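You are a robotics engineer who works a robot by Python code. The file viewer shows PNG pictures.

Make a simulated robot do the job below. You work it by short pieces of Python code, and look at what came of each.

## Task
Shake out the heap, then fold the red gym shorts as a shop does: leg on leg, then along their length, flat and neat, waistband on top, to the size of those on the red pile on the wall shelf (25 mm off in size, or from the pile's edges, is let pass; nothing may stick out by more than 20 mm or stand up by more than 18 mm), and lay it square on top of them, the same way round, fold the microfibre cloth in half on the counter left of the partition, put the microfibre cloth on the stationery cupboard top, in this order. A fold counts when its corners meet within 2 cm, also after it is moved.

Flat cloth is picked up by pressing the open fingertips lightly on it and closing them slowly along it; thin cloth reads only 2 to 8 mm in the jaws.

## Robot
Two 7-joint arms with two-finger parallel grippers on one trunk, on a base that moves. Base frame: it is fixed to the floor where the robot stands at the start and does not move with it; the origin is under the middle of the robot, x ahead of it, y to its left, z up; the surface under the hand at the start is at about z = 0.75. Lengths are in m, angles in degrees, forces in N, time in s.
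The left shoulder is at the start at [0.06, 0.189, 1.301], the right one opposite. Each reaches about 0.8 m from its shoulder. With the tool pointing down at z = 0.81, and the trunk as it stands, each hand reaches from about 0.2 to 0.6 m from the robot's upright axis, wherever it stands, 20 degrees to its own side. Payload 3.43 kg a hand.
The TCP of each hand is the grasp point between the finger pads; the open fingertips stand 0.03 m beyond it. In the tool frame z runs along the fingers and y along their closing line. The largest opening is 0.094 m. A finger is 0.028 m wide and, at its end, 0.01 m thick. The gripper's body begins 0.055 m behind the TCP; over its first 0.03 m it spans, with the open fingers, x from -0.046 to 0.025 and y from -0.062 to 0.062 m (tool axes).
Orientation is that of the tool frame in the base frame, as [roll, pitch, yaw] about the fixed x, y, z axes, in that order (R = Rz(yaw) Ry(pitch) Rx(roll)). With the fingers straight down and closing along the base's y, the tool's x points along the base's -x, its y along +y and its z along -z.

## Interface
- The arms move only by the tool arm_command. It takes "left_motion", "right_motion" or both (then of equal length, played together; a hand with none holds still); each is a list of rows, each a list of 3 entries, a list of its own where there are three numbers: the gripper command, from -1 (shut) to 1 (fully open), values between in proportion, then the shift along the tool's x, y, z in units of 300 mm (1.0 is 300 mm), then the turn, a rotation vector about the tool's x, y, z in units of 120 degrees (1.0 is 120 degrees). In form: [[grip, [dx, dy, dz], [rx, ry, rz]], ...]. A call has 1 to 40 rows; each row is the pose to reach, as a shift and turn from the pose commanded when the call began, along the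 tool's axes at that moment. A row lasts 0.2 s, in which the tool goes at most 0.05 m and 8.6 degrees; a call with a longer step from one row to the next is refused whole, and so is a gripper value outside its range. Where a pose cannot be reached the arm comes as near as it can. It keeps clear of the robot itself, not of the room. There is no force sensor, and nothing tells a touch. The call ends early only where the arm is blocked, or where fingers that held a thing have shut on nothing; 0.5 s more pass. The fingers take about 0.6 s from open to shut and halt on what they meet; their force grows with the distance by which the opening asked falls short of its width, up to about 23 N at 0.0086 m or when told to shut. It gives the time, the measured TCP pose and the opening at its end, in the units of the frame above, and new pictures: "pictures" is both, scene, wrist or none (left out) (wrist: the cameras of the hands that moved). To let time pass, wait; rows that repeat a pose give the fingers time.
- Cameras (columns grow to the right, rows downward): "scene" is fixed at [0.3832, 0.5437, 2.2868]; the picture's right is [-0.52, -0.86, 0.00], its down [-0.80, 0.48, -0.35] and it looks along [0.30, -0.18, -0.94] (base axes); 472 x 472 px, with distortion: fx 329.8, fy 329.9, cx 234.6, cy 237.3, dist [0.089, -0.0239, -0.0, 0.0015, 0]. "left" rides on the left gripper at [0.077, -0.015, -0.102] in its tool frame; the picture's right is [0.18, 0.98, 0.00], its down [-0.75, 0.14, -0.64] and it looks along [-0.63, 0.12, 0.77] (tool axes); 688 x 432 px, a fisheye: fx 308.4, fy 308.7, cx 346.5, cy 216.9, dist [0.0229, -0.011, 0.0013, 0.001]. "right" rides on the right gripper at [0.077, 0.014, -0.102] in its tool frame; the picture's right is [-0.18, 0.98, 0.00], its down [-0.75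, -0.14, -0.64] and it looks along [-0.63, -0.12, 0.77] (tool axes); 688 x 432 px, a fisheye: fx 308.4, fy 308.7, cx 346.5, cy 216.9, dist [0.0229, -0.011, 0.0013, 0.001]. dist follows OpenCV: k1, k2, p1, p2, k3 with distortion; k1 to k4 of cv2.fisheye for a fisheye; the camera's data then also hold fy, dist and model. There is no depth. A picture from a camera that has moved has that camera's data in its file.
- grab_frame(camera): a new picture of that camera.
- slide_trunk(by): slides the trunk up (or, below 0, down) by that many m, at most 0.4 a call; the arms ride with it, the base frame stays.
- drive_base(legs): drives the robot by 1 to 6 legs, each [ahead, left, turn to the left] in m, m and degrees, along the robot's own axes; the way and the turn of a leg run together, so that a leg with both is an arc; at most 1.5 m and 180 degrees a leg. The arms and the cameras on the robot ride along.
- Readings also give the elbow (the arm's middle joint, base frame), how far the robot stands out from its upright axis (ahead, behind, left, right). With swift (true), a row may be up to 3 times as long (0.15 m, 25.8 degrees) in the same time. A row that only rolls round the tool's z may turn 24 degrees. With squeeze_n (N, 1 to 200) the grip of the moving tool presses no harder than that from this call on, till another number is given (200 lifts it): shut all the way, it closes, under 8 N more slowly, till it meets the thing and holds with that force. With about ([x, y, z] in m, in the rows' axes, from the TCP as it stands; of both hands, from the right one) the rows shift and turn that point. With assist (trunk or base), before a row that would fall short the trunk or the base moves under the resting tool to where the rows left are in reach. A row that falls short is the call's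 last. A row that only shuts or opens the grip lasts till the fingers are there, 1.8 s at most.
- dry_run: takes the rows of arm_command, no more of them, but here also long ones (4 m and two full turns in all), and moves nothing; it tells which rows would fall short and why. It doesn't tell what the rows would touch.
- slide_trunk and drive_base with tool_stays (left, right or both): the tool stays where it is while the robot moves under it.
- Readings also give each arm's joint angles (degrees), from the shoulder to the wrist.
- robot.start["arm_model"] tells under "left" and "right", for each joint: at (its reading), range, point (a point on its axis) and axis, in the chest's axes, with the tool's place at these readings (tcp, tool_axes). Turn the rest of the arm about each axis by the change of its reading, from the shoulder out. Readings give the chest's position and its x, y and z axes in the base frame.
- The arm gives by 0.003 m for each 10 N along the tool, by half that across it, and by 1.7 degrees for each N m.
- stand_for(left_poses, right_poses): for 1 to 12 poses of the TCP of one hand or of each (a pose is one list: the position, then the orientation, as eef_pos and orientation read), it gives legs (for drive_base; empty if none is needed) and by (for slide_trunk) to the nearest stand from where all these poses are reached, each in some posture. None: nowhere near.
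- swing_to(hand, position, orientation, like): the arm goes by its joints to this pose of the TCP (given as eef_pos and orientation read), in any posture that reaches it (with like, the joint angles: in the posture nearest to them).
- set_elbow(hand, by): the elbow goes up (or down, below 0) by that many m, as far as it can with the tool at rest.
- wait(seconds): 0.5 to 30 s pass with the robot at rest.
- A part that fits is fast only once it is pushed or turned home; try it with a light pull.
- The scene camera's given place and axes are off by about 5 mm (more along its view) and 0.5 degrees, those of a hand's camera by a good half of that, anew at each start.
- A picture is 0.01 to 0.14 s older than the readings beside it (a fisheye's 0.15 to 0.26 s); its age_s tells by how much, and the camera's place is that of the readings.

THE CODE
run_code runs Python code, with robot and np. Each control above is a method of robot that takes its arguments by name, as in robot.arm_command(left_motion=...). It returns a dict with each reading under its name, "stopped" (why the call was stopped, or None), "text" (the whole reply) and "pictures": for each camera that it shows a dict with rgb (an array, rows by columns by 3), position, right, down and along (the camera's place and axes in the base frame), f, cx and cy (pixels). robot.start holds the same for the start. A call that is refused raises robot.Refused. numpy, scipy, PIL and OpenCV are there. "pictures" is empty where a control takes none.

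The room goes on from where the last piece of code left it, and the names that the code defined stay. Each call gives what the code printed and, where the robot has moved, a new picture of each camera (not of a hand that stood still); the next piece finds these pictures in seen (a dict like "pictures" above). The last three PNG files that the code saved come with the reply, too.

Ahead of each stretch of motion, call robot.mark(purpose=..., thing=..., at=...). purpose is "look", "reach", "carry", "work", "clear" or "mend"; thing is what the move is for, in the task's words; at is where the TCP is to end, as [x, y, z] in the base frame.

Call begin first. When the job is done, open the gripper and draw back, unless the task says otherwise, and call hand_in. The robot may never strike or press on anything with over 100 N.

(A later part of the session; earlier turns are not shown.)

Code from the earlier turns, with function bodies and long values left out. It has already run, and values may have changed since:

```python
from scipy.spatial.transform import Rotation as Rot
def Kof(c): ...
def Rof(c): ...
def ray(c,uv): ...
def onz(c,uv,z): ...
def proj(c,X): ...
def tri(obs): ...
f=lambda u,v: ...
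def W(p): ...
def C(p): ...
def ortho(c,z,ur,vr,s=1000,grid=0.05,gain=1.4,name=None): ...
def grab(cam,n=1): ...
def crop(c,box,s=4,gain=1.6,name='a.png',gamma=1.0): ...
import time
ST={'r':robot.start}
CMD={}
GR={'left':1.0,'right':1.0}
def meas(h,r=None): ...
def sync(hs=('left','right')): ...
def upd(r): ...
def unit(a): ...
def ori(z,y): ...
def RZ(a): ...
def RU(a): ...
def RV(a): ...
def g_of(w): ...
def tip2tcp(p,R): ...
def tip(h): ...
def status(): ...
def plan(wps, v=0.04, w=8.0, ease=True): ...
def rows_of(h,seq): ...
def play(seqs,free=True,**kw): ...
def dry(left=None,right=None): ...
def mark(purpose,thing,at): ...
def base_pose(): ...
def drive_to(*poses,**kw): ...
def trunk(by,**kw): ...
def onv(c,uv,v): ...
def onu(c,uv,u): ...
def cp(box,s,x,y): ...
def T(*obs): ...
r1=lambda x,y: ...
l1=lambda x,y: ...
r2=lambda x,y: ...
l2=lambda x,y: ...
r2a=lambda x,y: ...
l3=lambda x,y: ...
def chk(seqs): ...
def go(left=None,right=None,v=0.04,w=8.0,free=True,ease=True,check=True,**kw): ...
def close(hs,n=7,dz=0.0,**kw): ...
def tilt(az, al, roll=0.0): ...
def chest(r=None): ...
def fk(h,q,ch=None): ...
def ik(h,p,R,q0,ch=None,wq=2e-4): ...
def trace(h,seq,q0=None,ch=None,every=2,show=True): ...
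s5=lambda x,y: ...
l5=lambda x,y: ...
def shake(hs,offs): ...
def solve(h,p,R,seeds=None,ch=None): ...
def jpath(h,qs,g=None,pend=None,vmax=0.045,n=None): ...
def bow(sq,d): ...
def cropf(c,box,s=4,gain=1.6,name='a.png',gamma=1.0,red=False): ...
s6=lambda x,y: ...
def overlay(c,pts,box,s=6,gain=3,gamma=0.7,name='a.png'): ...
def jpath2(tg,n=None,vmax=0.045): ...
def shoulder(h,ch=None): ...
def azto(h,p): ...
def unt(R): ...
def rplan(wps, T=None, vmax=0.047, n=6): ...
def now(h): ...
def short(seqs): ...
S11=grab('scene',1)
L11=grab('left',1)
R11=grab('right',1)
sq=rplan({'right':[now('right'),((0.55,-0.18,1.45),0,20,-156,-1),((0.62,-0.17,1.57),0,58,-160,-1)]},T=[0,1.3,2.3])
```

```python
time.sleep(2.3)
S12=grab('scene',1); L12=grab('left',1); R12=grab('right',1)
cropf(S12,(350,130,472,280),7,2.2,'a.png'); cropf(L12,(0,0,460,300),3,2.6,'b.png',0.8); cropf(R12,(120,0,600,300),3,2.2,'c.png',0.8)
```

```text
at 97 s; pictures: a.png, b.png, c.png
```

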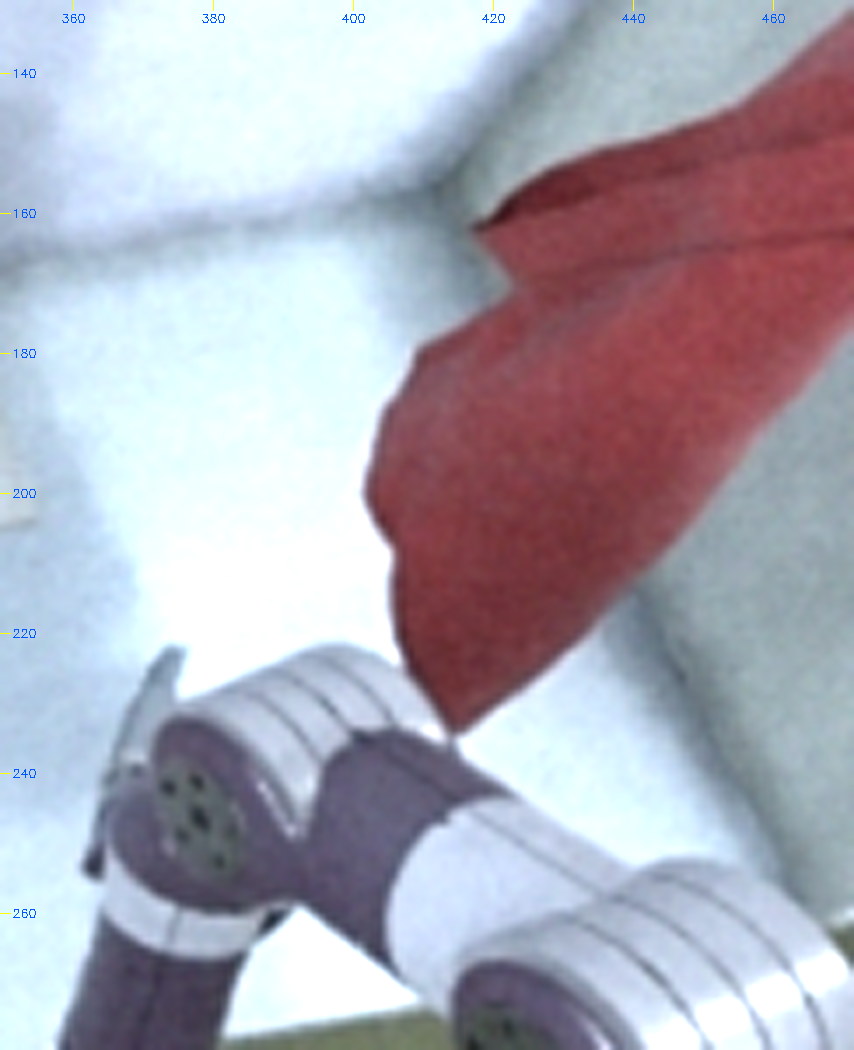

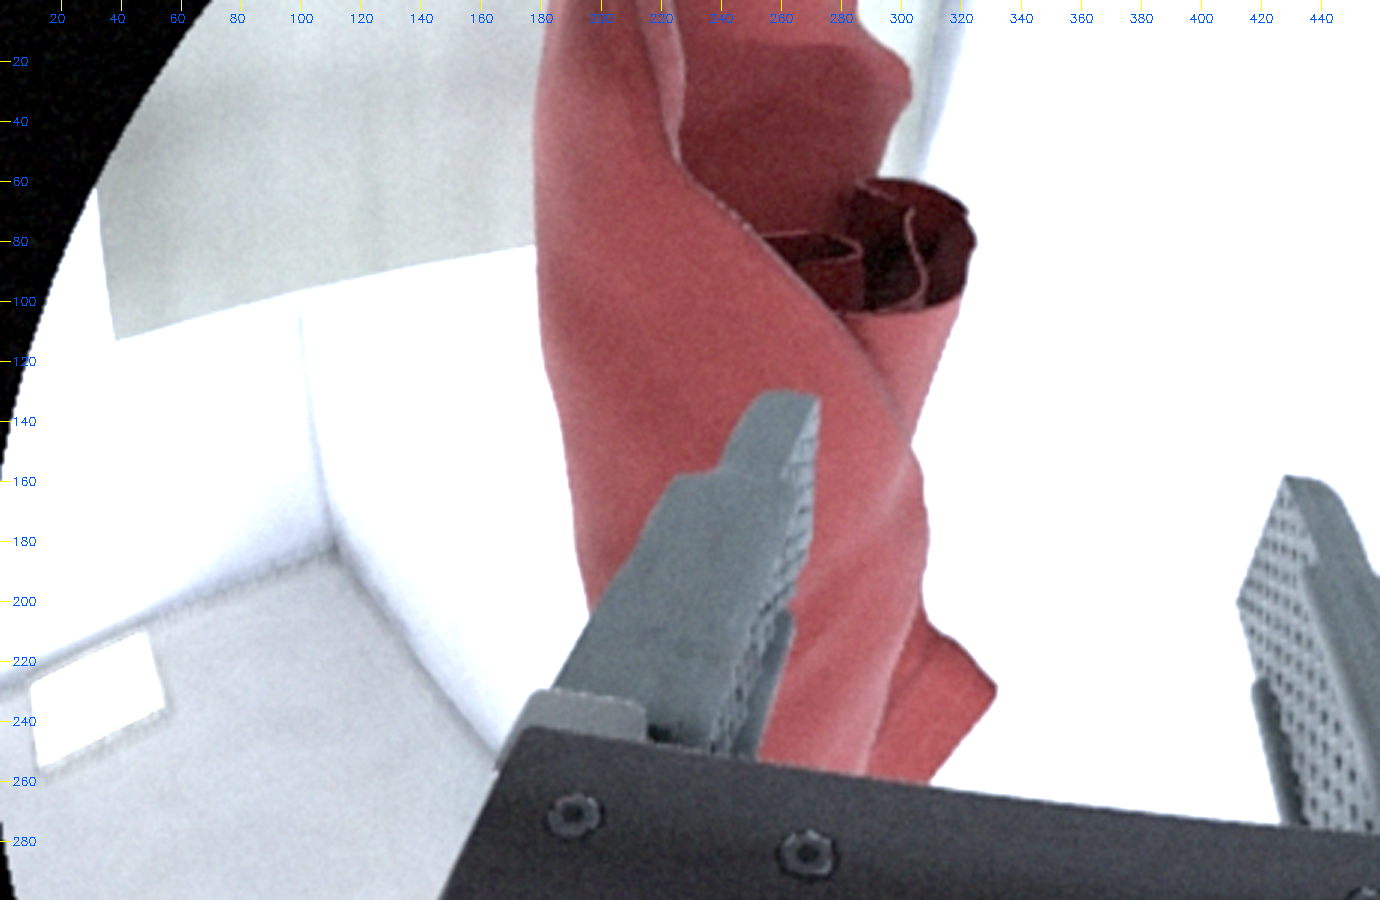

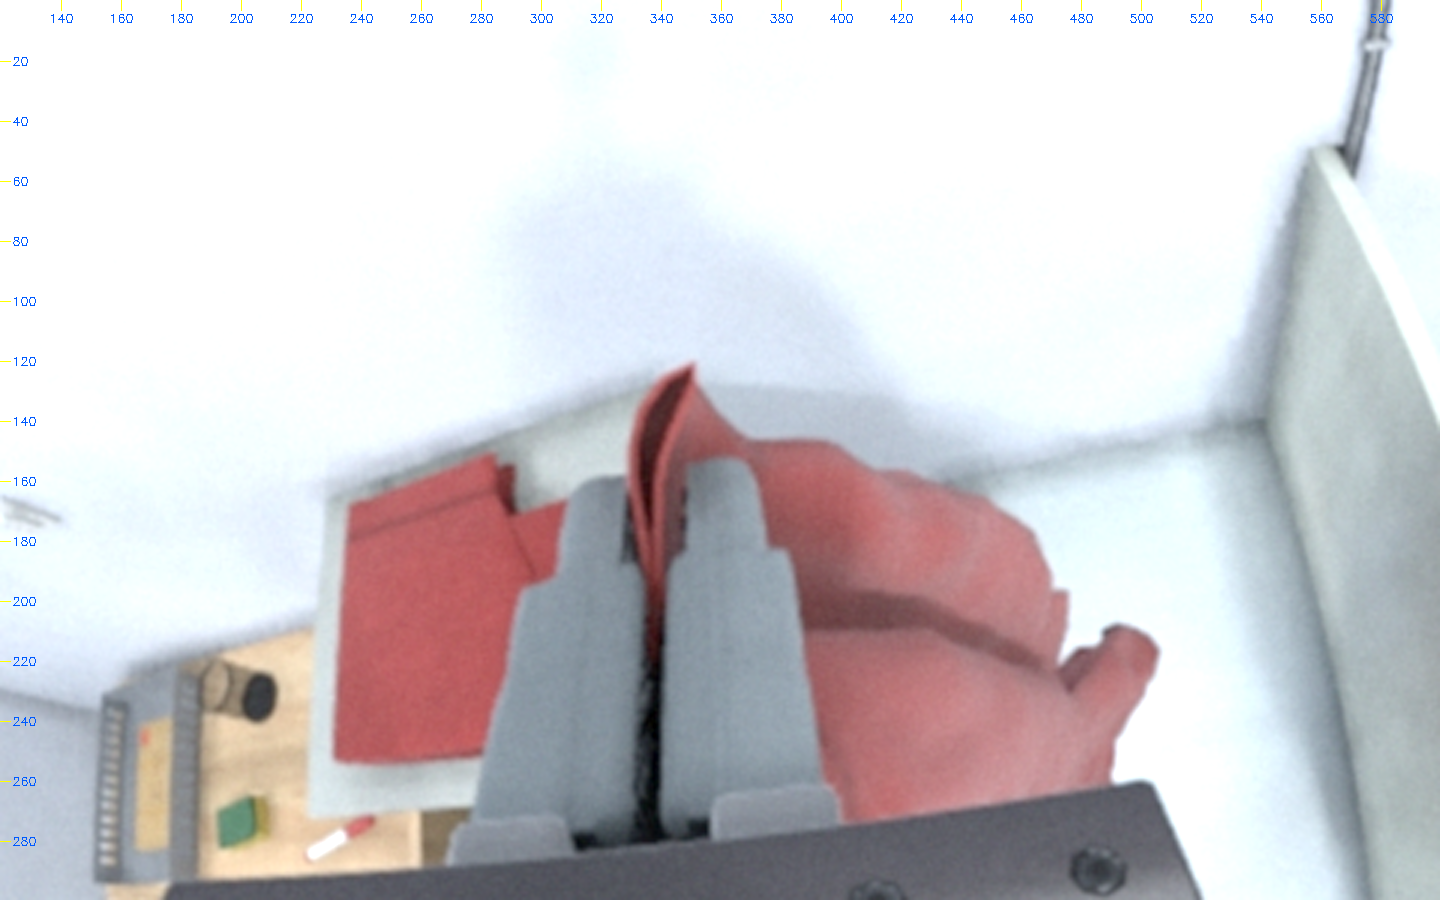

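```python
S12=grab('scene',1); L12=grab('left',1)
cropf(S12,(390,120,472,220),10,2.2,'a.png'); cropf(L12,(260,170,360,270),9,2.6,'b.png',0.8)
print('W1',T((L12,(332,228)),(S12,(417,162.3))))
print('band seam',T((L12,(311,211)),(S12,(422.5,170))))
print('edge up',T((L12,(311,260)),(S12,(435,157))))
print(tip('right'))
```

```text
W1 (array([ 0.6945, -0.0972,  1.2918]), [0.0038, 0.0038])
band seam (array([ 0.6739, -0.1202,  1.2687]), [0.0046, 0.0046])
edge up (array([ 0.6747, -0.1132,  1.3484]), [0.0081, 0.0081])
[ 0.6457 -0.1646  1.554 ]
at 97 s; pictures: a.png, b.png
```

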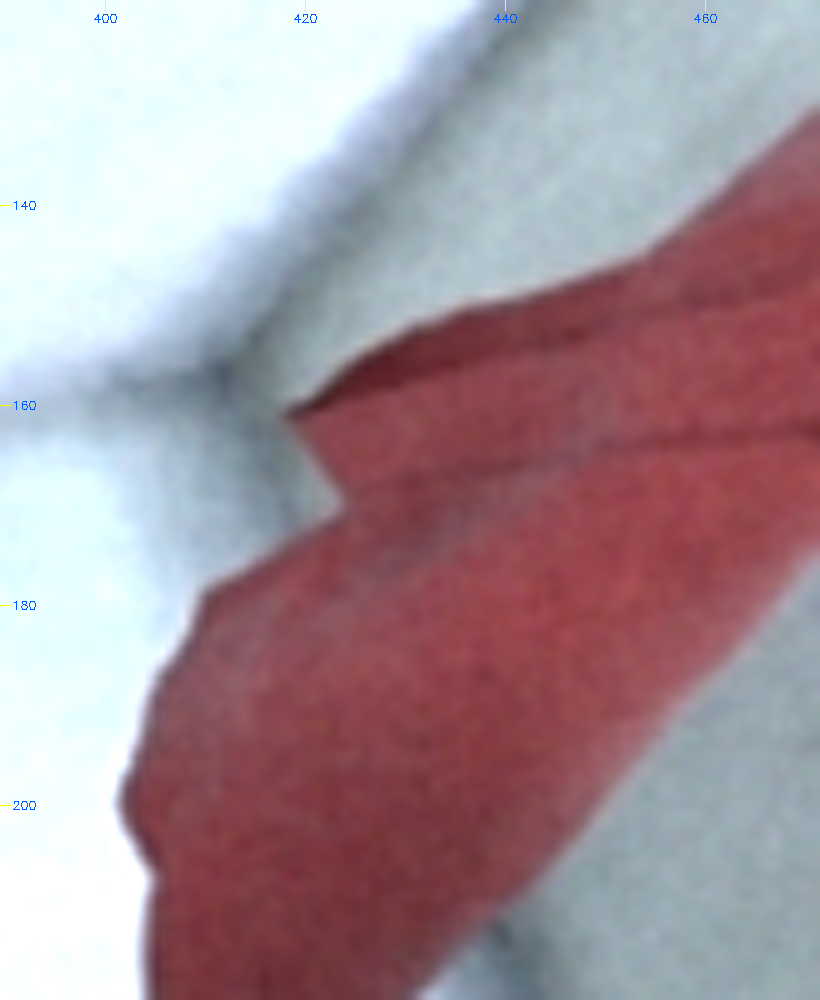

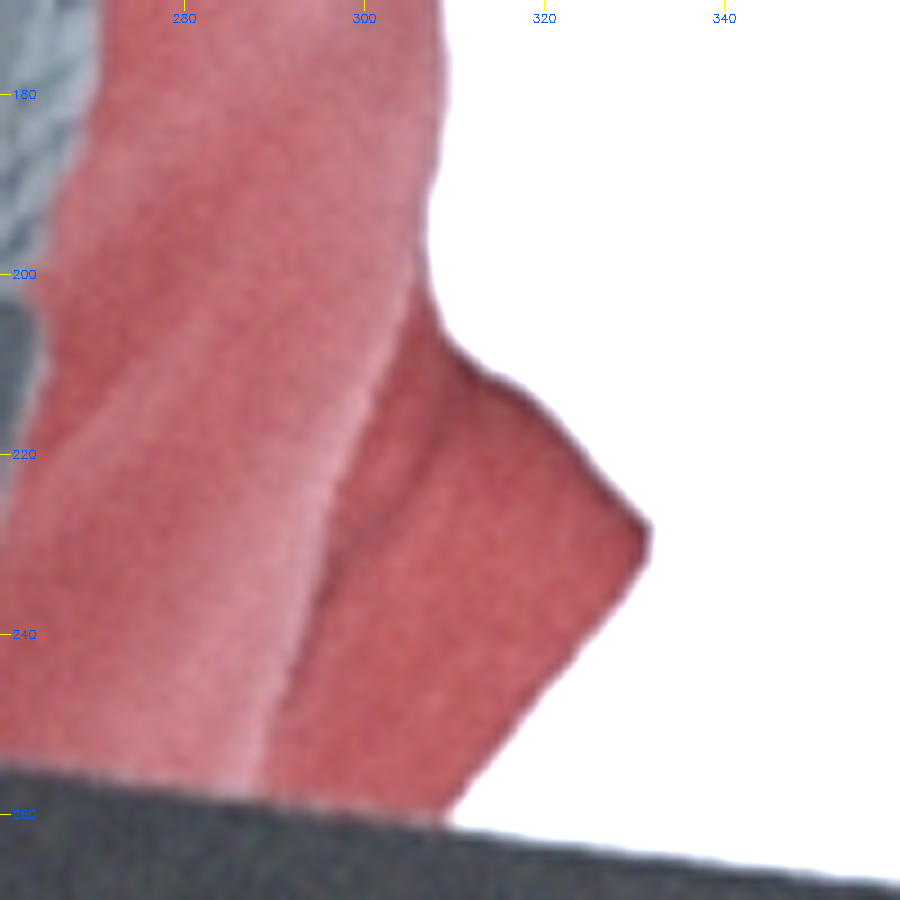

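```python
pR=np.array((0.545,-0.135,1.565)); RR=tilt(azto('right',pR),52,-165)
tR0=tip('right'); tR1=pR+0.03*RR[:,2]
W1e=tR1+RZ(11)@(np.array([0.6945,-0.0972,1.2918])-tR0); print(W1e)
RL=tilt(-115,62,0); pre=W1e+[0,0,0.012]-0.065*RL[:,2]
s=plan({'left':[((0.54,0.07,1.25),tilt(-72,72,0),g_of(0.07)),(tip2tcp(pre,RL),RL,g_of(0.06))],'right':[((CMD['right'][0]+pR)/2,tilt(azto('right',(CMD['right'][0]+pR)/2),55,-162),None),(pR,RR,None)]},v=0.04)
_=trace('left',s['left'],every=2); _=trace('right',s['right'],every=3); print(short(s))
```

```text
[ 0.6022 -0.0513  1.2844]
0 [ 15.  52.  56.  90. -54. -94. -15.] err 0.000 0.0 elb [0.41 0.17 1.42] wr [0.36 0.15 1.15]
2 [ 25.  40.  48.  97. -77. -80.  -5.] err 0.000 0.0 elb [0.39 0.21 1.5 ] wr [0.4  0.21 1.23]
4 [ 26.  34.  37.  95. -98. -75.  13.] err 0.000 0.0 elb [0.38 0.21 1.55] wr [0.46 0.25 1.3 ]
6 [  23.   36.   28.   87. -113.  -79.   27.] err 0.000 0.0 elb [0.38 0.2  1.57] wr [0.53 0.26 1.35]
8 [  17.   44.   19.   72. -124.  -89.   39.] err 0.000 0.0 elb [0.41 0.18 1.56] wr [0.61 0.24 1.4 ]
10 [  11.   60.    6.   49. -130. -104.   51.] err 0.000 0.0 elb [0.44 0.15 1.52] wr [0.7  0.2  1.43]
11 [   9.   65.    2.   43. -130. -108.   54.] err 0.000 0.0 elb [0.45 0.15 1.5 ] wr [0.71 0.19 1.44]
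0 [ -13.    4.   -7.  109.    2.   16. -162.] err 0.000 0.0 elb [ 0.19 -0.27  1.72] wr [ 0.45 -0.21  1.68]
3 [ -15.    1.   -7.  112.    1.   18. -162.] err 0.000 0.0 elb [ 0.17 -0.28  1.73] wr [ 0.43 -0.2   1.68]
6 [ -17.   -2.   -7.  114.    0.   20. -163.] err 0.000 0.0 elb [ 0.16 -0.28  1.73] wr [ 0.41 -0.2   1.69]
9 [ -19.   -4.   -7.  116.    0.   22. -164.] err 0.000 0.0 elb [ 0.14 -0.28  1.73] wr [ 0.4  -0.19  1.69]
11 [ -20.   -5.   -8.  117.    0.   23. -165.] err 0.000 0.0 elb [ 0.14 -0.29  1.73] wr [ 0.39 -0.19  1.69]
[]
at 97 s; pictures: scene
```

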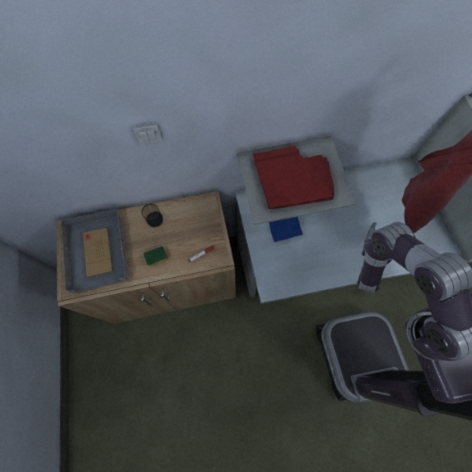

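```python
mark('reach','red gym shorts',tip2tcp(pre,RL))
r=play(s); status()
```

```text
t 100.3 stopped None base [ 0.0886 -0.0951] 0.1 chest z 1.4045
  left tcp [0.6368 0.0254 1.3418] tip [0.6257 0.0014 1.3277] z [-0.37 -0.8  -0.47] y [ 0.91 -0.42 -0.  ] w 0.0589 err [0. 0. 0.] 
      q [9.5, 64.2, 2.8, 44.0, -130.3, -107.2, 53.9] elb [0.449 0.145 1.504]
  right tcp [ 0.5444 -0.1346  1.5648] tip [ 0.5666 -0.1265  1.5464] z [ 0.74  0.27 -0.61] y [ 0.18 -0.96 -0.2 ] w 0.008 err [0. 0. 0.] 
      q [-21.0, -5.4, -7.0, 116.9, -1.9, 23.2, -162.7] elb [ 0.137 -0.288  1.726]
at 101 s; pictures: scene, right, left
```

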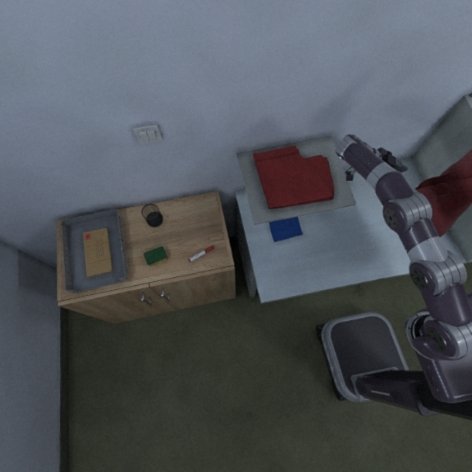

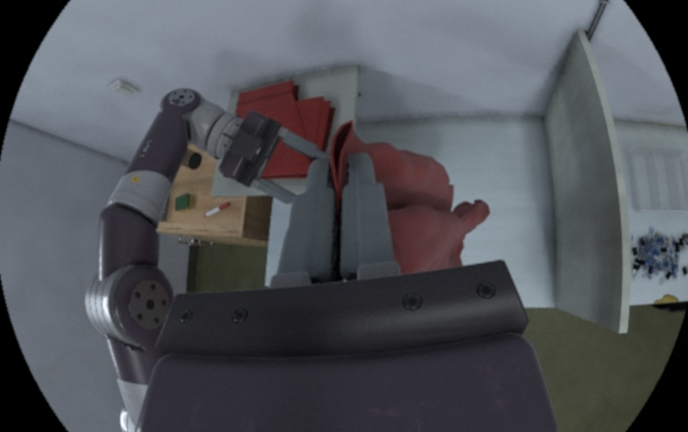

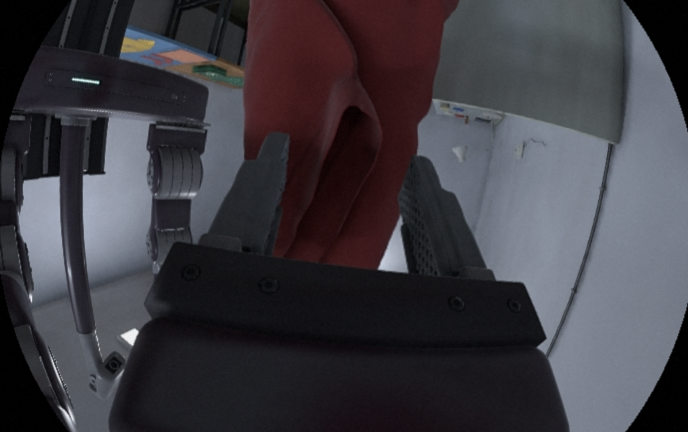

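```python
time.sleep(2.3)
S13=grab('scene',1); L13=grab('left',1)
cropf(S13,(380,120,472,230),9,2.2,'a.png'); overlay(L13,[W1e],(220,0,480,270),4,2.6,0.8,'b.png')
```

```text
at 102 s; pictures: a.png, b.png
```

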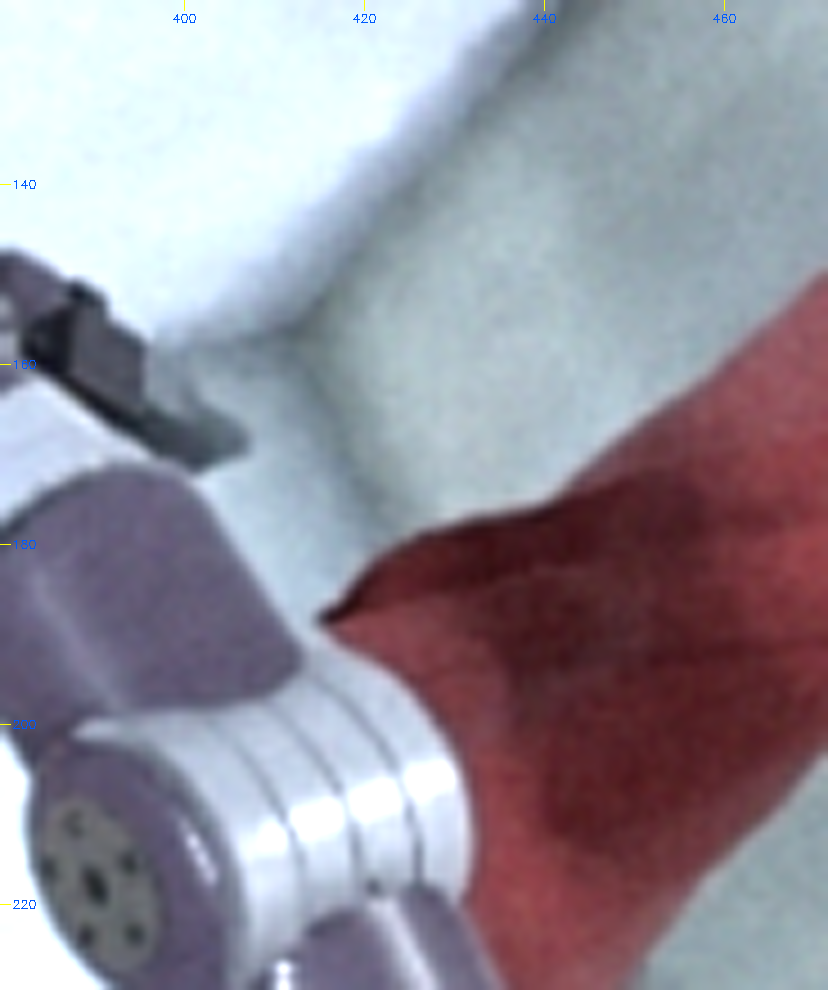

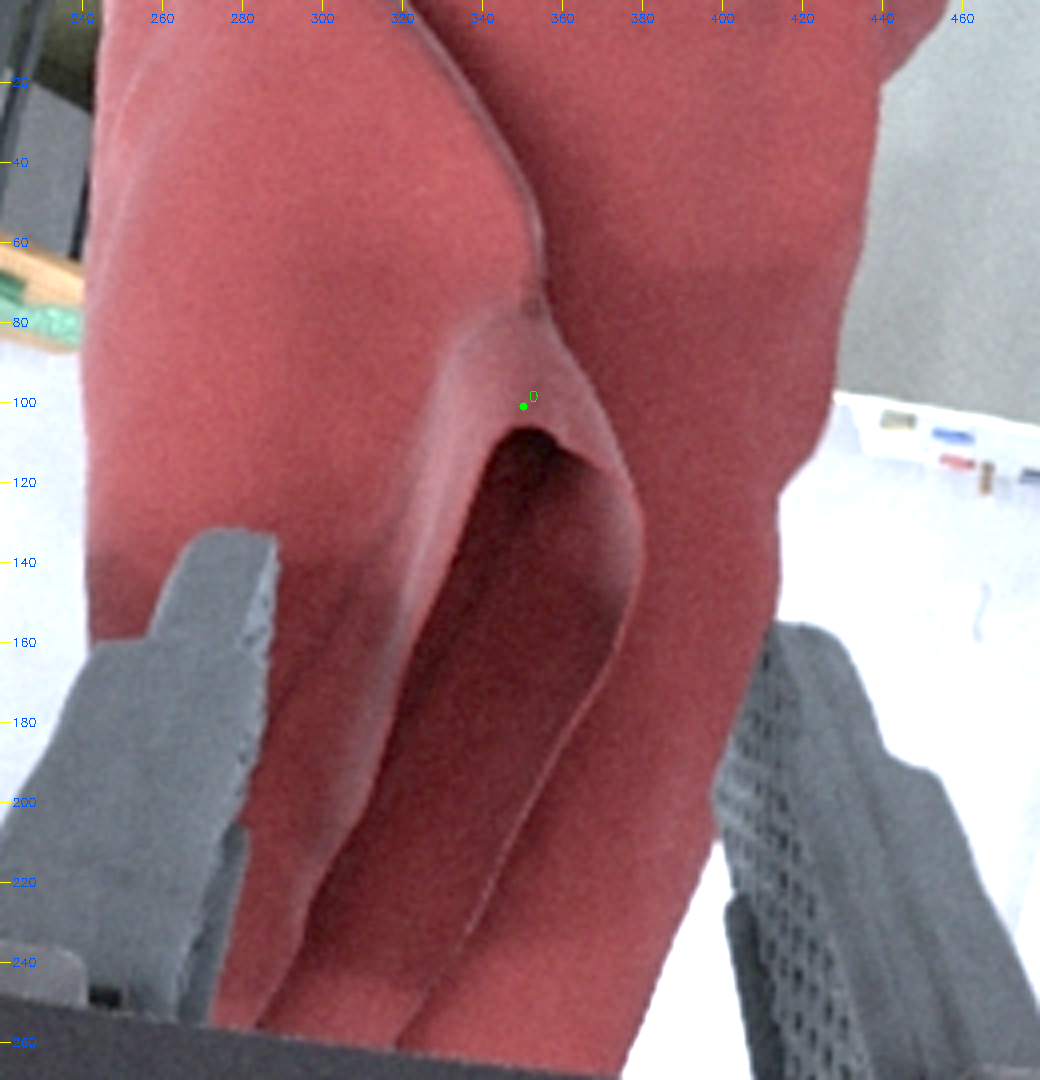

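```python
X,e=T((L13,(353,107)),(S13,(415,188.5))); p,R=meas('left'); print(X,e,R.T@(X-p))
# corner to end 0.016 on the camera side of the finger's middle, 0.030 behind the fingertips
tp=X-R@np.array([0.016,-0.001,0.0])
print(tp)
mark('reach','red gym shorts',tp)
mid=tp-0.035*R[:,2]
r=go(left=[(mid,R,g_of(0.058)),(tp,R,g_of(0.052))],v=0.02); status()
L14=grab('left',1); cropf(L14,(220,0,480,270),4,2.6,'b.png',0.8)
```

```text
[ 0.601  -0.0606  1.2865] [0.0003, 0.0003] [0.0051 0.0038 0.1082]
[ 0.5988 -0.0678  1.3006]
t 103.8 stopped None base [ 0.0886 -0.0951] 0.1 chest z 1.4045
  left tcp [ 0.5993 -0.0681  1.3006] tip [ 0.5882 -0.0921  1.2866] z [-0.37 -0.8  -0.47] y [ 0.91 -0.42  0.  ] w 0.054 err [0. 0. 0.] 
      q [0.1, 52.7, 13.4, 61.1, -126.7, -90.7, 46.1] elb [0.436 0.095 1.534]
  right tcp [ 0.5453 -0.1351  1.5644] tip [ 0.5675 -0.127   1.546 ] z [ 0.74  0.27 -0.61] y [ 0.18 -0.96 -0.21] w 0.008 err [ 0.0009 -0.0005 -0.0004] 
      q [-20.9, -5.3, -7.0, 116.9, -1.8, 23.2, -162.7] elb [ 0.138 -0.287  1.726]
at 105 s; pictures: scene, left, b.png
```

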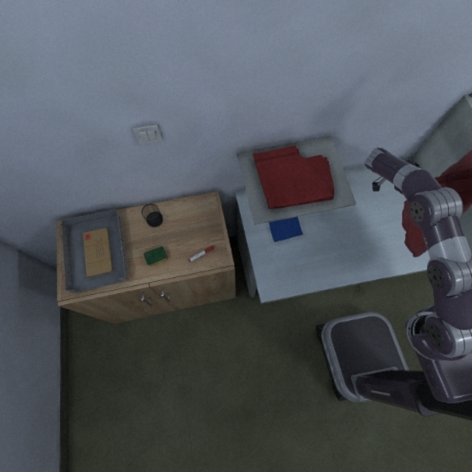

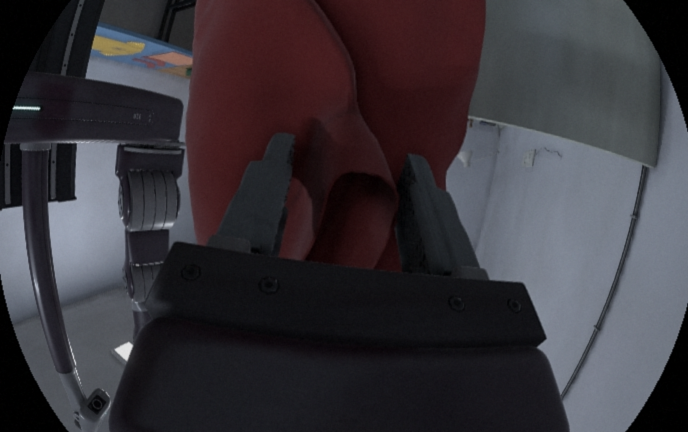

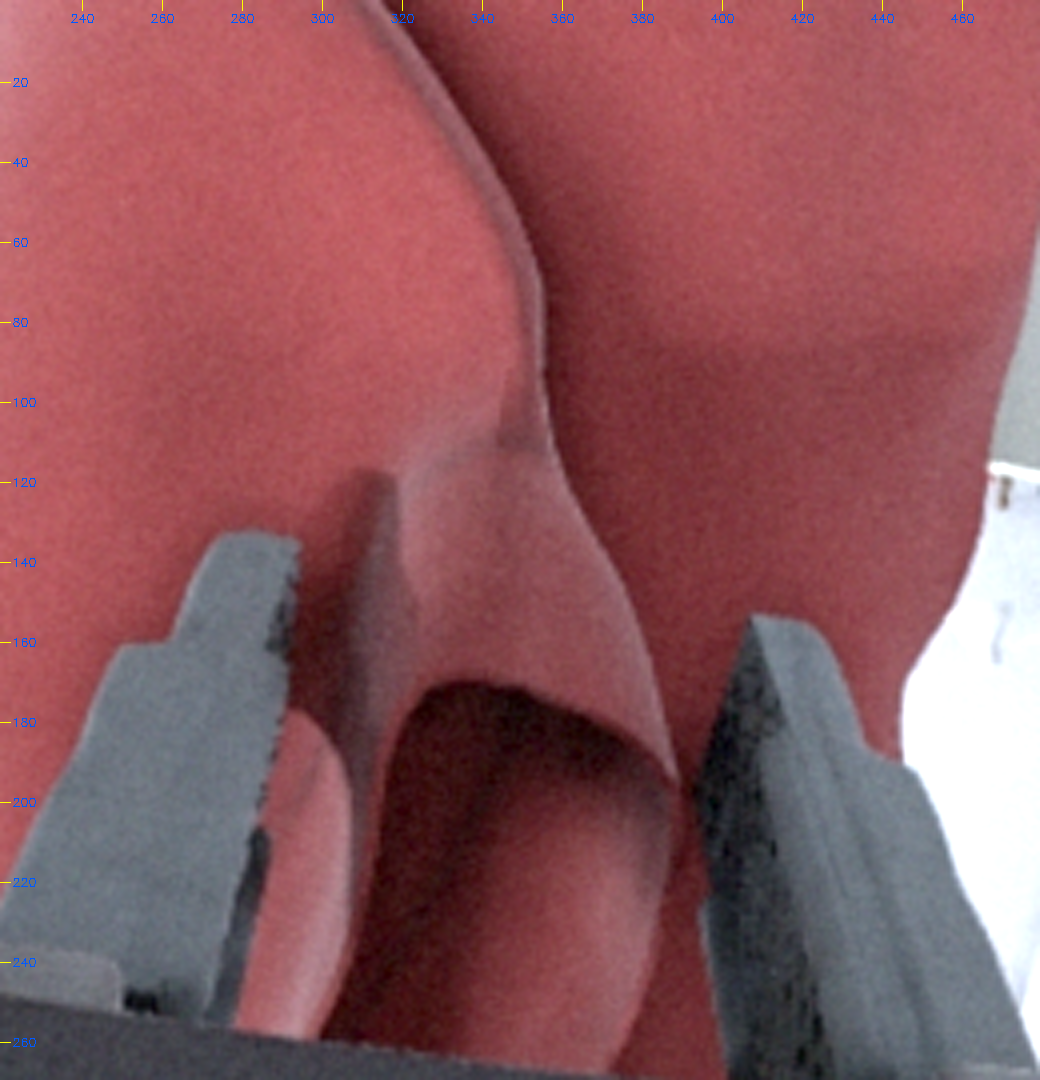

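```python
p,R=CMD['left']; g0=GR['left']
mark('work','red gym shorts',p-0.007*R[:,2])
d=R@np.array([0.002,0.002,-0.008])
seq={'left':[(p+d*.6,R,g0),(p+d,R,g0-0.15),(p+d,R,-0.4),(p+d*.9,R,-0.7),(p+d*.8,R,-1),(p+d*.8,R,-1)]}
r=play(seq); status()
L14=grab('left',1); cropf(L14,(220,0,480,270),4,2.6,'b.png',0.8)
```

```text
t 112.6 stopped None base [ 0.0886 -0.0951] 0.1 chest z 1.4045
  left tcp [ 0.6036 -0.0629  1.3023] tip [ 0.5925 -0.087   1.2883] z [-0.37 -0.8  -0.47] y [ 0.91 -0.42  0.01] w 0.0076 err [0. 0. 0.] 
      q [0.7, 53.6, 12.8, 59.9, -127.0, -91.7, 46.4] elb [0.438 0.099 1.531]
  right tcp [ 0.545  -0.1349  1.564 ] tip [ 0.5672 -0.1268  1.5456] z [ 0.74  0.27 -0.61] y [ 0.18 -0.96 -0.21] w 0.008 err [ 0.0006 -0.0003 -0.0008] 
      q [-21.0, -5.3, -7.0, 117.0, -2.0, 23.1, -162.6] elb [ 0.138 -0.287  1.726]
at 113 s; pictures: scene, left, b.png
```

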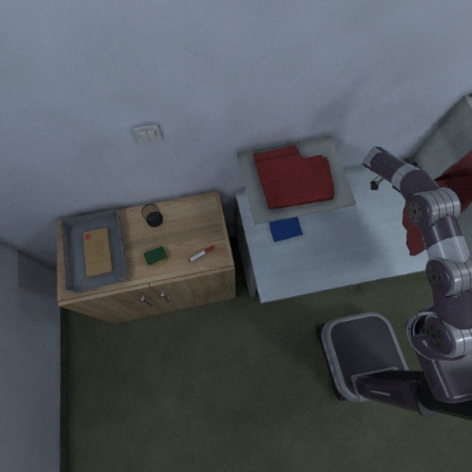

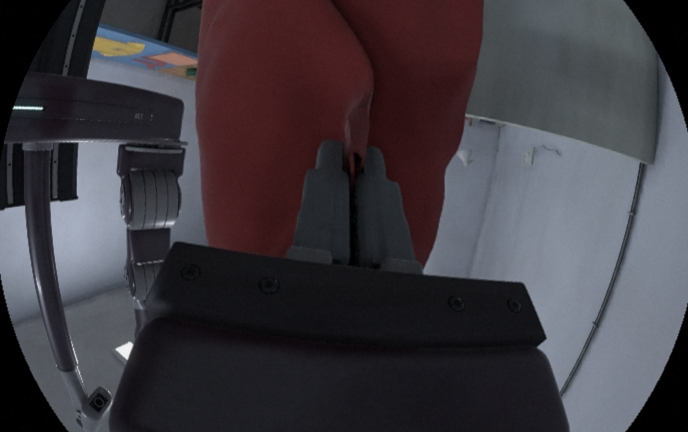

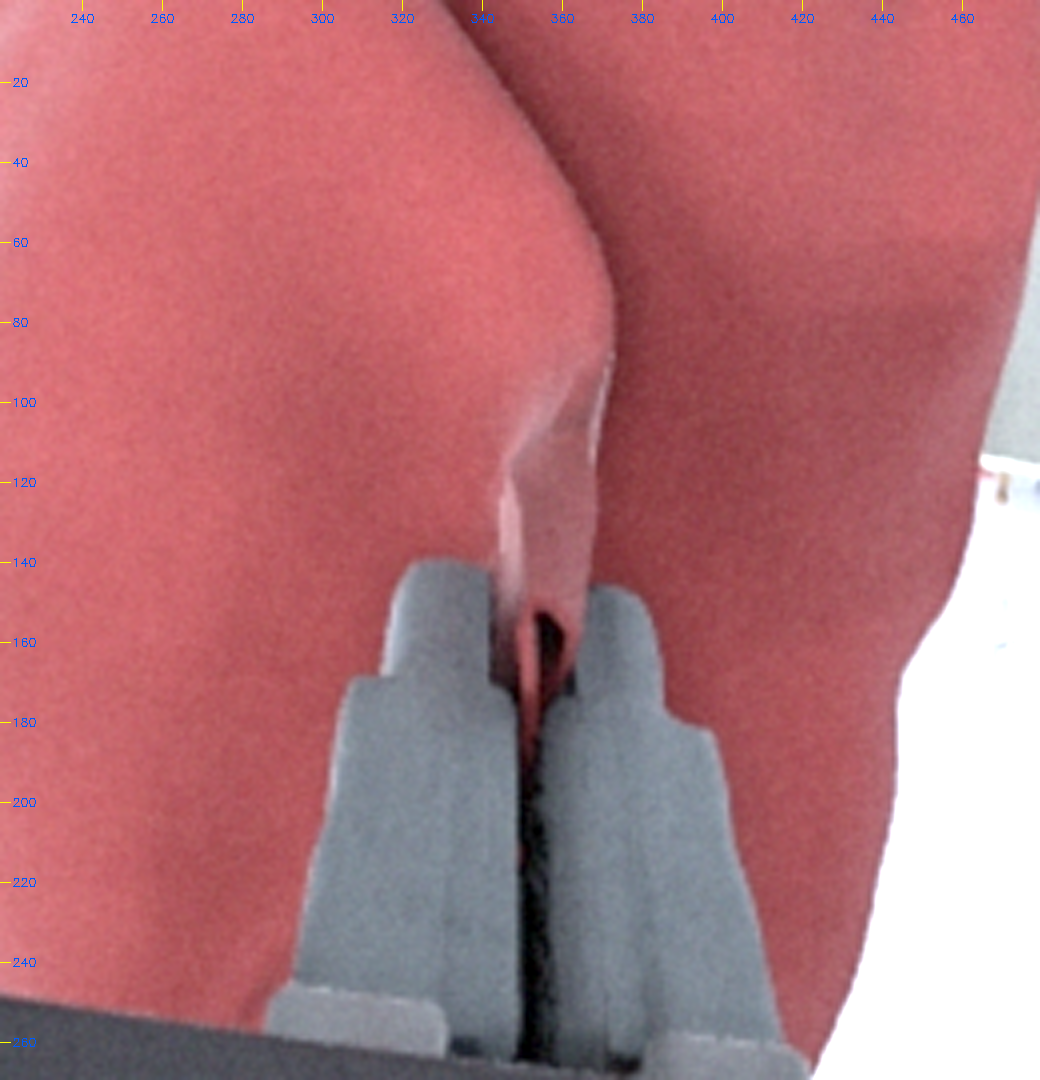

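```python
print(now('left'),now('right'))
def totcp(tp,R): return np.array(tp)-0.03*R[:,2]
best=None
for dz in (0,1,-1,2,-2):
    LW=[now('left'),((0.585,-0.03,1.33),-45,52,35,-1),((0.56,-0.01,1.34),dz,48,66,-1),((0.53,0.0,1.335),dz,25,76,-1),((0.51,0.0,1.33),dz,8,76,-1)]
    RW=[now('right'),((0.54,-0.19,1.50),0,42,-145,-1),((0.53,-0.235,1.42),0,30,-120,-1),((0.52,-0.265,1.36),-5,17,-100,-1),((0.51,-0.275,1.33),-35,12,-118,-1)]
    sq=rplan({'left':LW,'right':RW},T=[0,2.0,3.5,4.3,4.9])
    bad=short(sq); print(dz,len(sq['left']),bad)
    if not bad: break
print([round(float(np.linalg.norm(a[0]+.015*a[1][:,2]-b[0]-.015*b[1][:,2])),3) for a,b in zip(sq['left'],sq['right'])])
_=trace('left',sq['left'],every=3);_=trace('right',sq['right'],every=3)
print(sq['left'][-1][1],sq['right'][-1][1])
```

```text
(array([ 0.6036, -0.0629,  1.3023]), np.float64(-95.28492938787046), np.float64(62.10226400361796), np.float64(0.37061653237553244), -1) (array([ 0.5444, -0.1346,  1.5648]), np.float64(-0.47189177249045855), np.float64(52.2324592261618), np.float64(-165.06443991488453), -1.0)
0 30 []
[0.268, 0.264, 0.259, 0.254, 0.25, 0.245, 0.241, 0.238, 0.234, 0.232, 0.229, 0.228, 0.227, 0.226, 0.225, 0.226, 0.226, 0.228, 0.23, 0.233, 0.236, 0.241, 0.248, 0.255, 0.262, 0.266, 0.269, 0.273, 0.275, 0.276]
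0 [   1.   53.   13.   61. -127.  -90.   46.] err 0.000 0.0 elb [0.44 0.1  1.53] wr [0.67 0.1  1.4 ]
3 [   3.   41.   19.   73. -122.  -78.   38.] err 0.000 0.0 elb [0.41 0.11 1.58] wr [0.63 0.12 1.42]
6 [   4.   29.   24.   84. -115.  -66.   30.] err 0.000 0.0 elb [0.38 0.11 1.61] wr [0.59 0.13 1.43]
9 [   4.   19.   29.   93. -106.  -55.   21.] err 0.000 0.0 elb [0.34 0.11 1.64] wr [0.54 0.12 1.45]
12 [  2.   9.  34. 100. -95. -43.  12.] err 0.000 0.0 elb [0.31 0.1  1.65] wr [0.5  0.11 1.46]
15 [ -4.  -6.  45. 104. -72. -27.  -1.] err 0.000 0.0 elb [0.26 0.09 1.66] wr [0.45 0.08 1.47]
18 [-12. -16.  53. 104. -28. -12. -37.] err 0.000 0.0 elb [0.23 0.08 1.66] wr [0.42 0.04 1.47]
21 [-15. -16.  49. 108.   0.  -7. -69.] err 0.000 0.0 elb [0.22 0.08 1.67] wr [0.41 0.03 1.48]
24 [-14. -12.  43. 103.  -0.  17. -75.] err 0.000 0.0 elb [0.23 0.08 1.68] wr [0.44 0.02 1.51]
27 [-15.  -6.  38.  98.  -0.  36. -76.] err 0.000 0.0 elb [0.25 0.07 1.68] wr [0.47 0.01 1.53]
29 [-15.  -2.  36.  95.  -0.  43. -76.] err 0.000 0.0 elb [0.26 0.07 1.68] wr [0.48 0.01 1.53]
0 [ -21.   -5.   -7.  117.   -1.   23. -163.] err 0.000 0.0 elb [ 0.14 -0.29  1.73] wr [ 0.39 -0.19  1.69]
3 [ -19.   -5.   -6.  118.   -1.   24. -160.] err 0.000 0.0 elb [ 0.14 -0.29  1.73] wr [ 0.39 -0.2   1.68]
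6 [ -17.   -5.   -6.  119.   -0.   24. -156.] err 0.000 0.0 elb [ 0.14 -0.28  1.73] wr [ 0.4  -0.21  1.67]
9 [ -15.   -5.   -5.  120.    0.   25. -150.] err 0.000 0.0 elb [ 0.15 -0.28  1.73] wr [ 0.4  -0.21  1.66]
12 [ -13.   -4.   -4.  122.    0.   25. -144.] err 0.000 0.0 elb [ 0.15 -0.28  1.73] wr [ 0.41 -0.22  1.65]
15 [ -11.   -3.   -3.  123.    0.   25. -136.] err 0.000 0.0 elb [ 0.16 -0.28  1.73] wr [ 0.41 -0.23  1.63]
18 [  -9.   -2.   -1.  124.    0.   25. -127.] err 0.000 0.0 elb [ 0.17 -0.28  1.72] wr [ 0.42 -0.24  1.61]
21 [  -6.    1.    0.  124.   -0.   26. -116.] err 0.000 0.0 elb [ 0.2  -0.28  1.72] wr [ 0.43 -0.25  1.59]
24 [ -4.   7.   2. 122.  -3.  30. -95.] err 0.000 0.0 elb [ 0.23 -0.28  1.71] wr [ 0.46 -0.26  1.56]
27 [ -4.  11.   3. 121. -10.  33. -77.] err 0.000 0.0 elb [ 0.25 -0.27  1.71] wr [ 0.47 -0.26  1.54]
29 [ -5.  12.   4. 120. -13.  35. -68.] err 0.000 0.0 elb [ 0.26 -0.27  1.7 ] wr [ 0.47 -0.25  1.53]
[[ 0.0208  0.9907  0.1344]
 [ 0.9992 -0.0161 -0.0362]
 [-0.0337  0.135  -0.9903]] [[-0.1128 -0.9785  0.1724]
 [-0.9888  0.0935 -0.1162]
 [ 0.0976 -0.1836 -0.9781]]
at 113 s; pictures: scene
```

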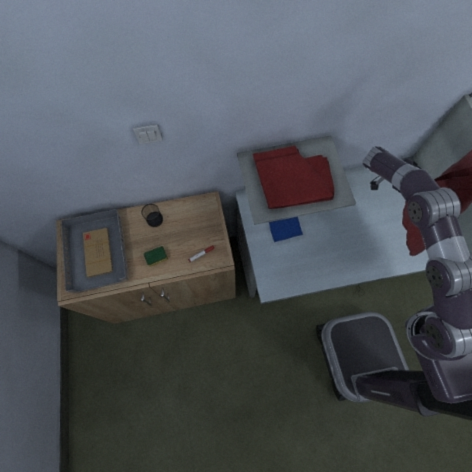

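```python
mark('carry','red gym shorts',(0.51,0.0,1.33))
r=play(sq); status(); print([ (k,r[k]) for k in r if 'reach' in k])
```

```text
t 119.7 stopped None base [ 0.0886 -0.0951] 0.1 chest z 1.4083
  left tcp [0.5099 0.0002 1.3302] tip [ 0.5139 -0.0006  1.3005] z [ 0.13 -0.03 -0.99] y [ 0.99 -0.02  0.13] w 0.0076 err [0. 0. 0.] 
      q [-15.1, 7.6, 17.9, 107.9, -0.7, 38.8, -75.4] elb [0.267 0.064 1.695]
  right tcp [ 0.5108 -0.2751  1.3293] tip [ 0.516  -0.2786  1.3   ] z [ 0.17 -0.12 -0.98] y [-0.98  0.09 -0.18] w 0.008 err [0. 0. 0.] 
      q [-5.6, 6.3, 15.8, 113.6, -13.4, 35.5, -68.1] elb [ 0.26  -0.272  1.701]
[]
at 120 s; pictures: scene, right, left
```

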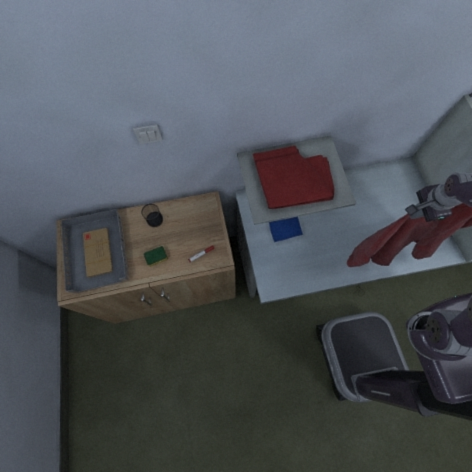

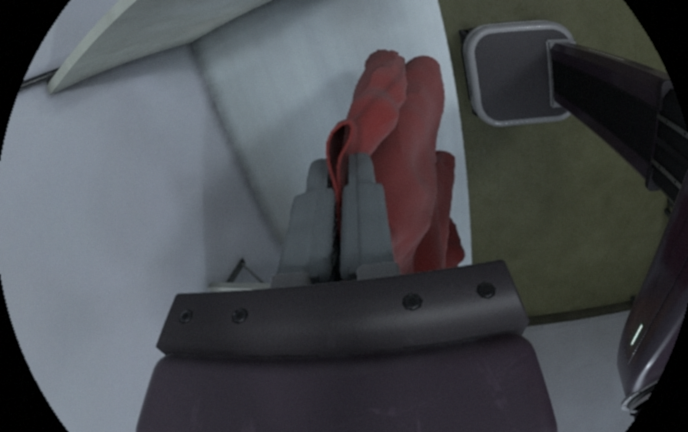

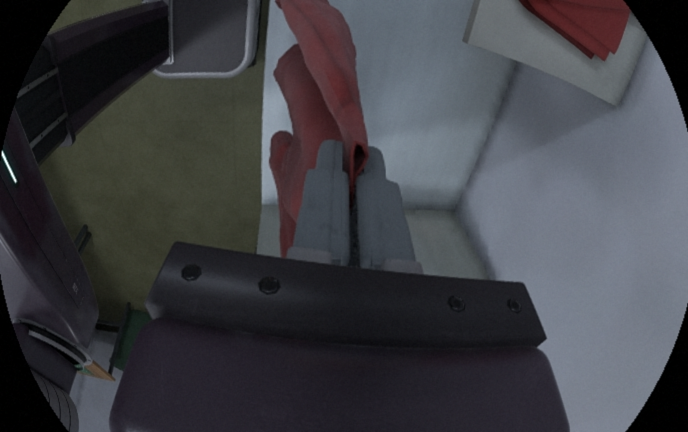

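```python
time.sleep(1.5)
S15=grab('scene',1); cropf(S15,(330,150,472,300),8,2.4,'a.png',0.85)
print(proj(S15,W([tip('left'),tip('right'),(0.515,-0.14,1.30),(0.515,-0.14,1.2)])))
```

```text
[[409.6134 213.2366]
 [495.0585 196.3685]
 [452.2904 204.8143]
 [434.1865 217.6341]]
at 123 s; pictures: a.png
```

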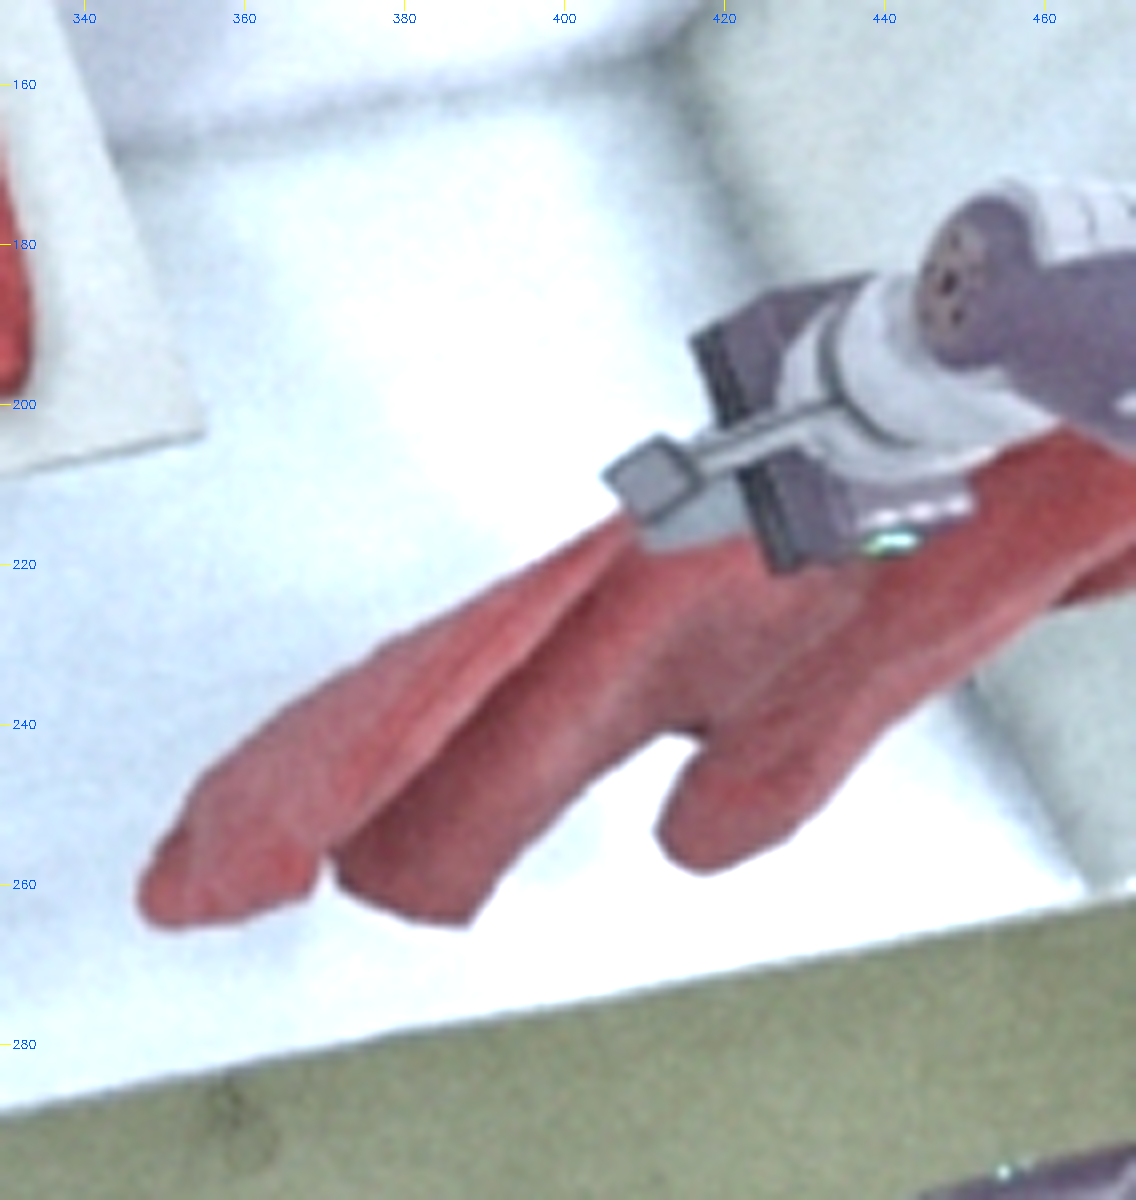

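```python
def rerr(h):
    p,R=meas(h); return (p-CMD[h][0]).round(4), np.degrees(Rot.from_matrix(R@CMD[h][1].T).as_rotvec()).round(2)
mark('work','red gym shorts',CMD['left'][0]+[0,0.011,0])
r=go(left=[(CMD['left'][0]+[0,0.011,0],None,None)],right=[(CMD['right'][0]+[0,-0.011,0],None,None)],v=0.006,free=False)
print(rerr('left'),rerr('right'),tip('left')-tip('right'),ST['r']['left_grip_width'],ST['r']['right_grip_width'])
```

```text
(array([-0.0002, -0.001 , -0.0005]), array([-0.,  0., -0.])) (array([ 0.0006, -0.    , -0.0008]), array([ 0.1 , -0.01,  0.  ])) [-0.003   0.299   0.0008] 0.0076 0.008
at 126 s; pictures: scene, right, left
```

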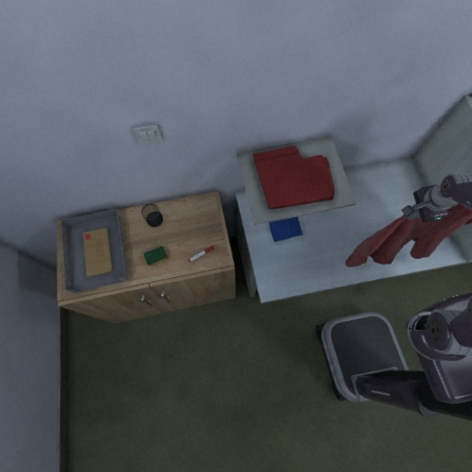

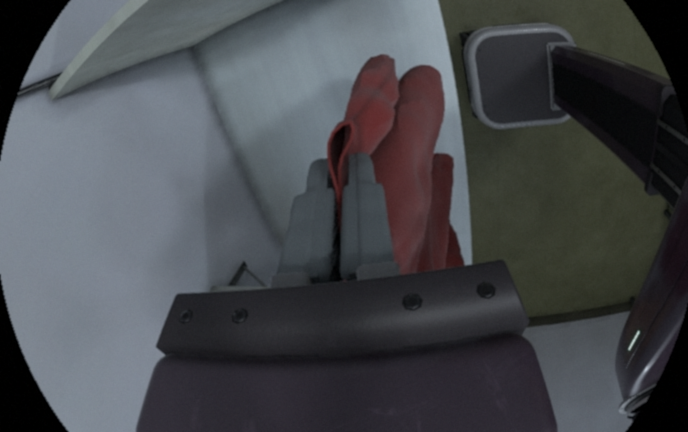

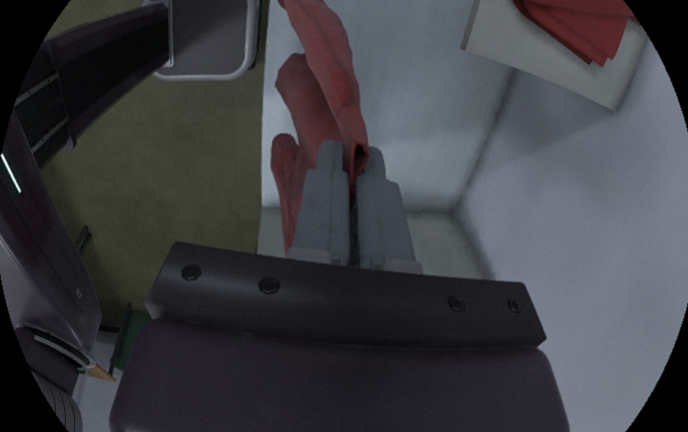

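```python
r=go(left=[(CMD['left'][0]+[0,0.009,0],None,None)],right=[(CMD['right'][0]+[0,-0.009,0],None,None)],v=0.005,free=False)
print(rerr('left'),rerr('right'),tip('left')-tip('right'),ST['r']['left_grip_width'],ST['r']['right_grip_width'])
S15=grab('scene',1); cropf(S15,(330,150,472,300),8,2.4,'a.png',0.85)
```

```text
(array([ 0.0002, -0.0008, -0.0002]), array([-0.1,  0. ,  0. ])) (array([ 0.0008,  0.0007, -0.0007]), array([ 0.1 , -0.01,  0.1 ])) [-0.0027  0.3164  0.001 ] 0.0076 0.008
at 130 s; pictures: scene, right, left, a.png
```

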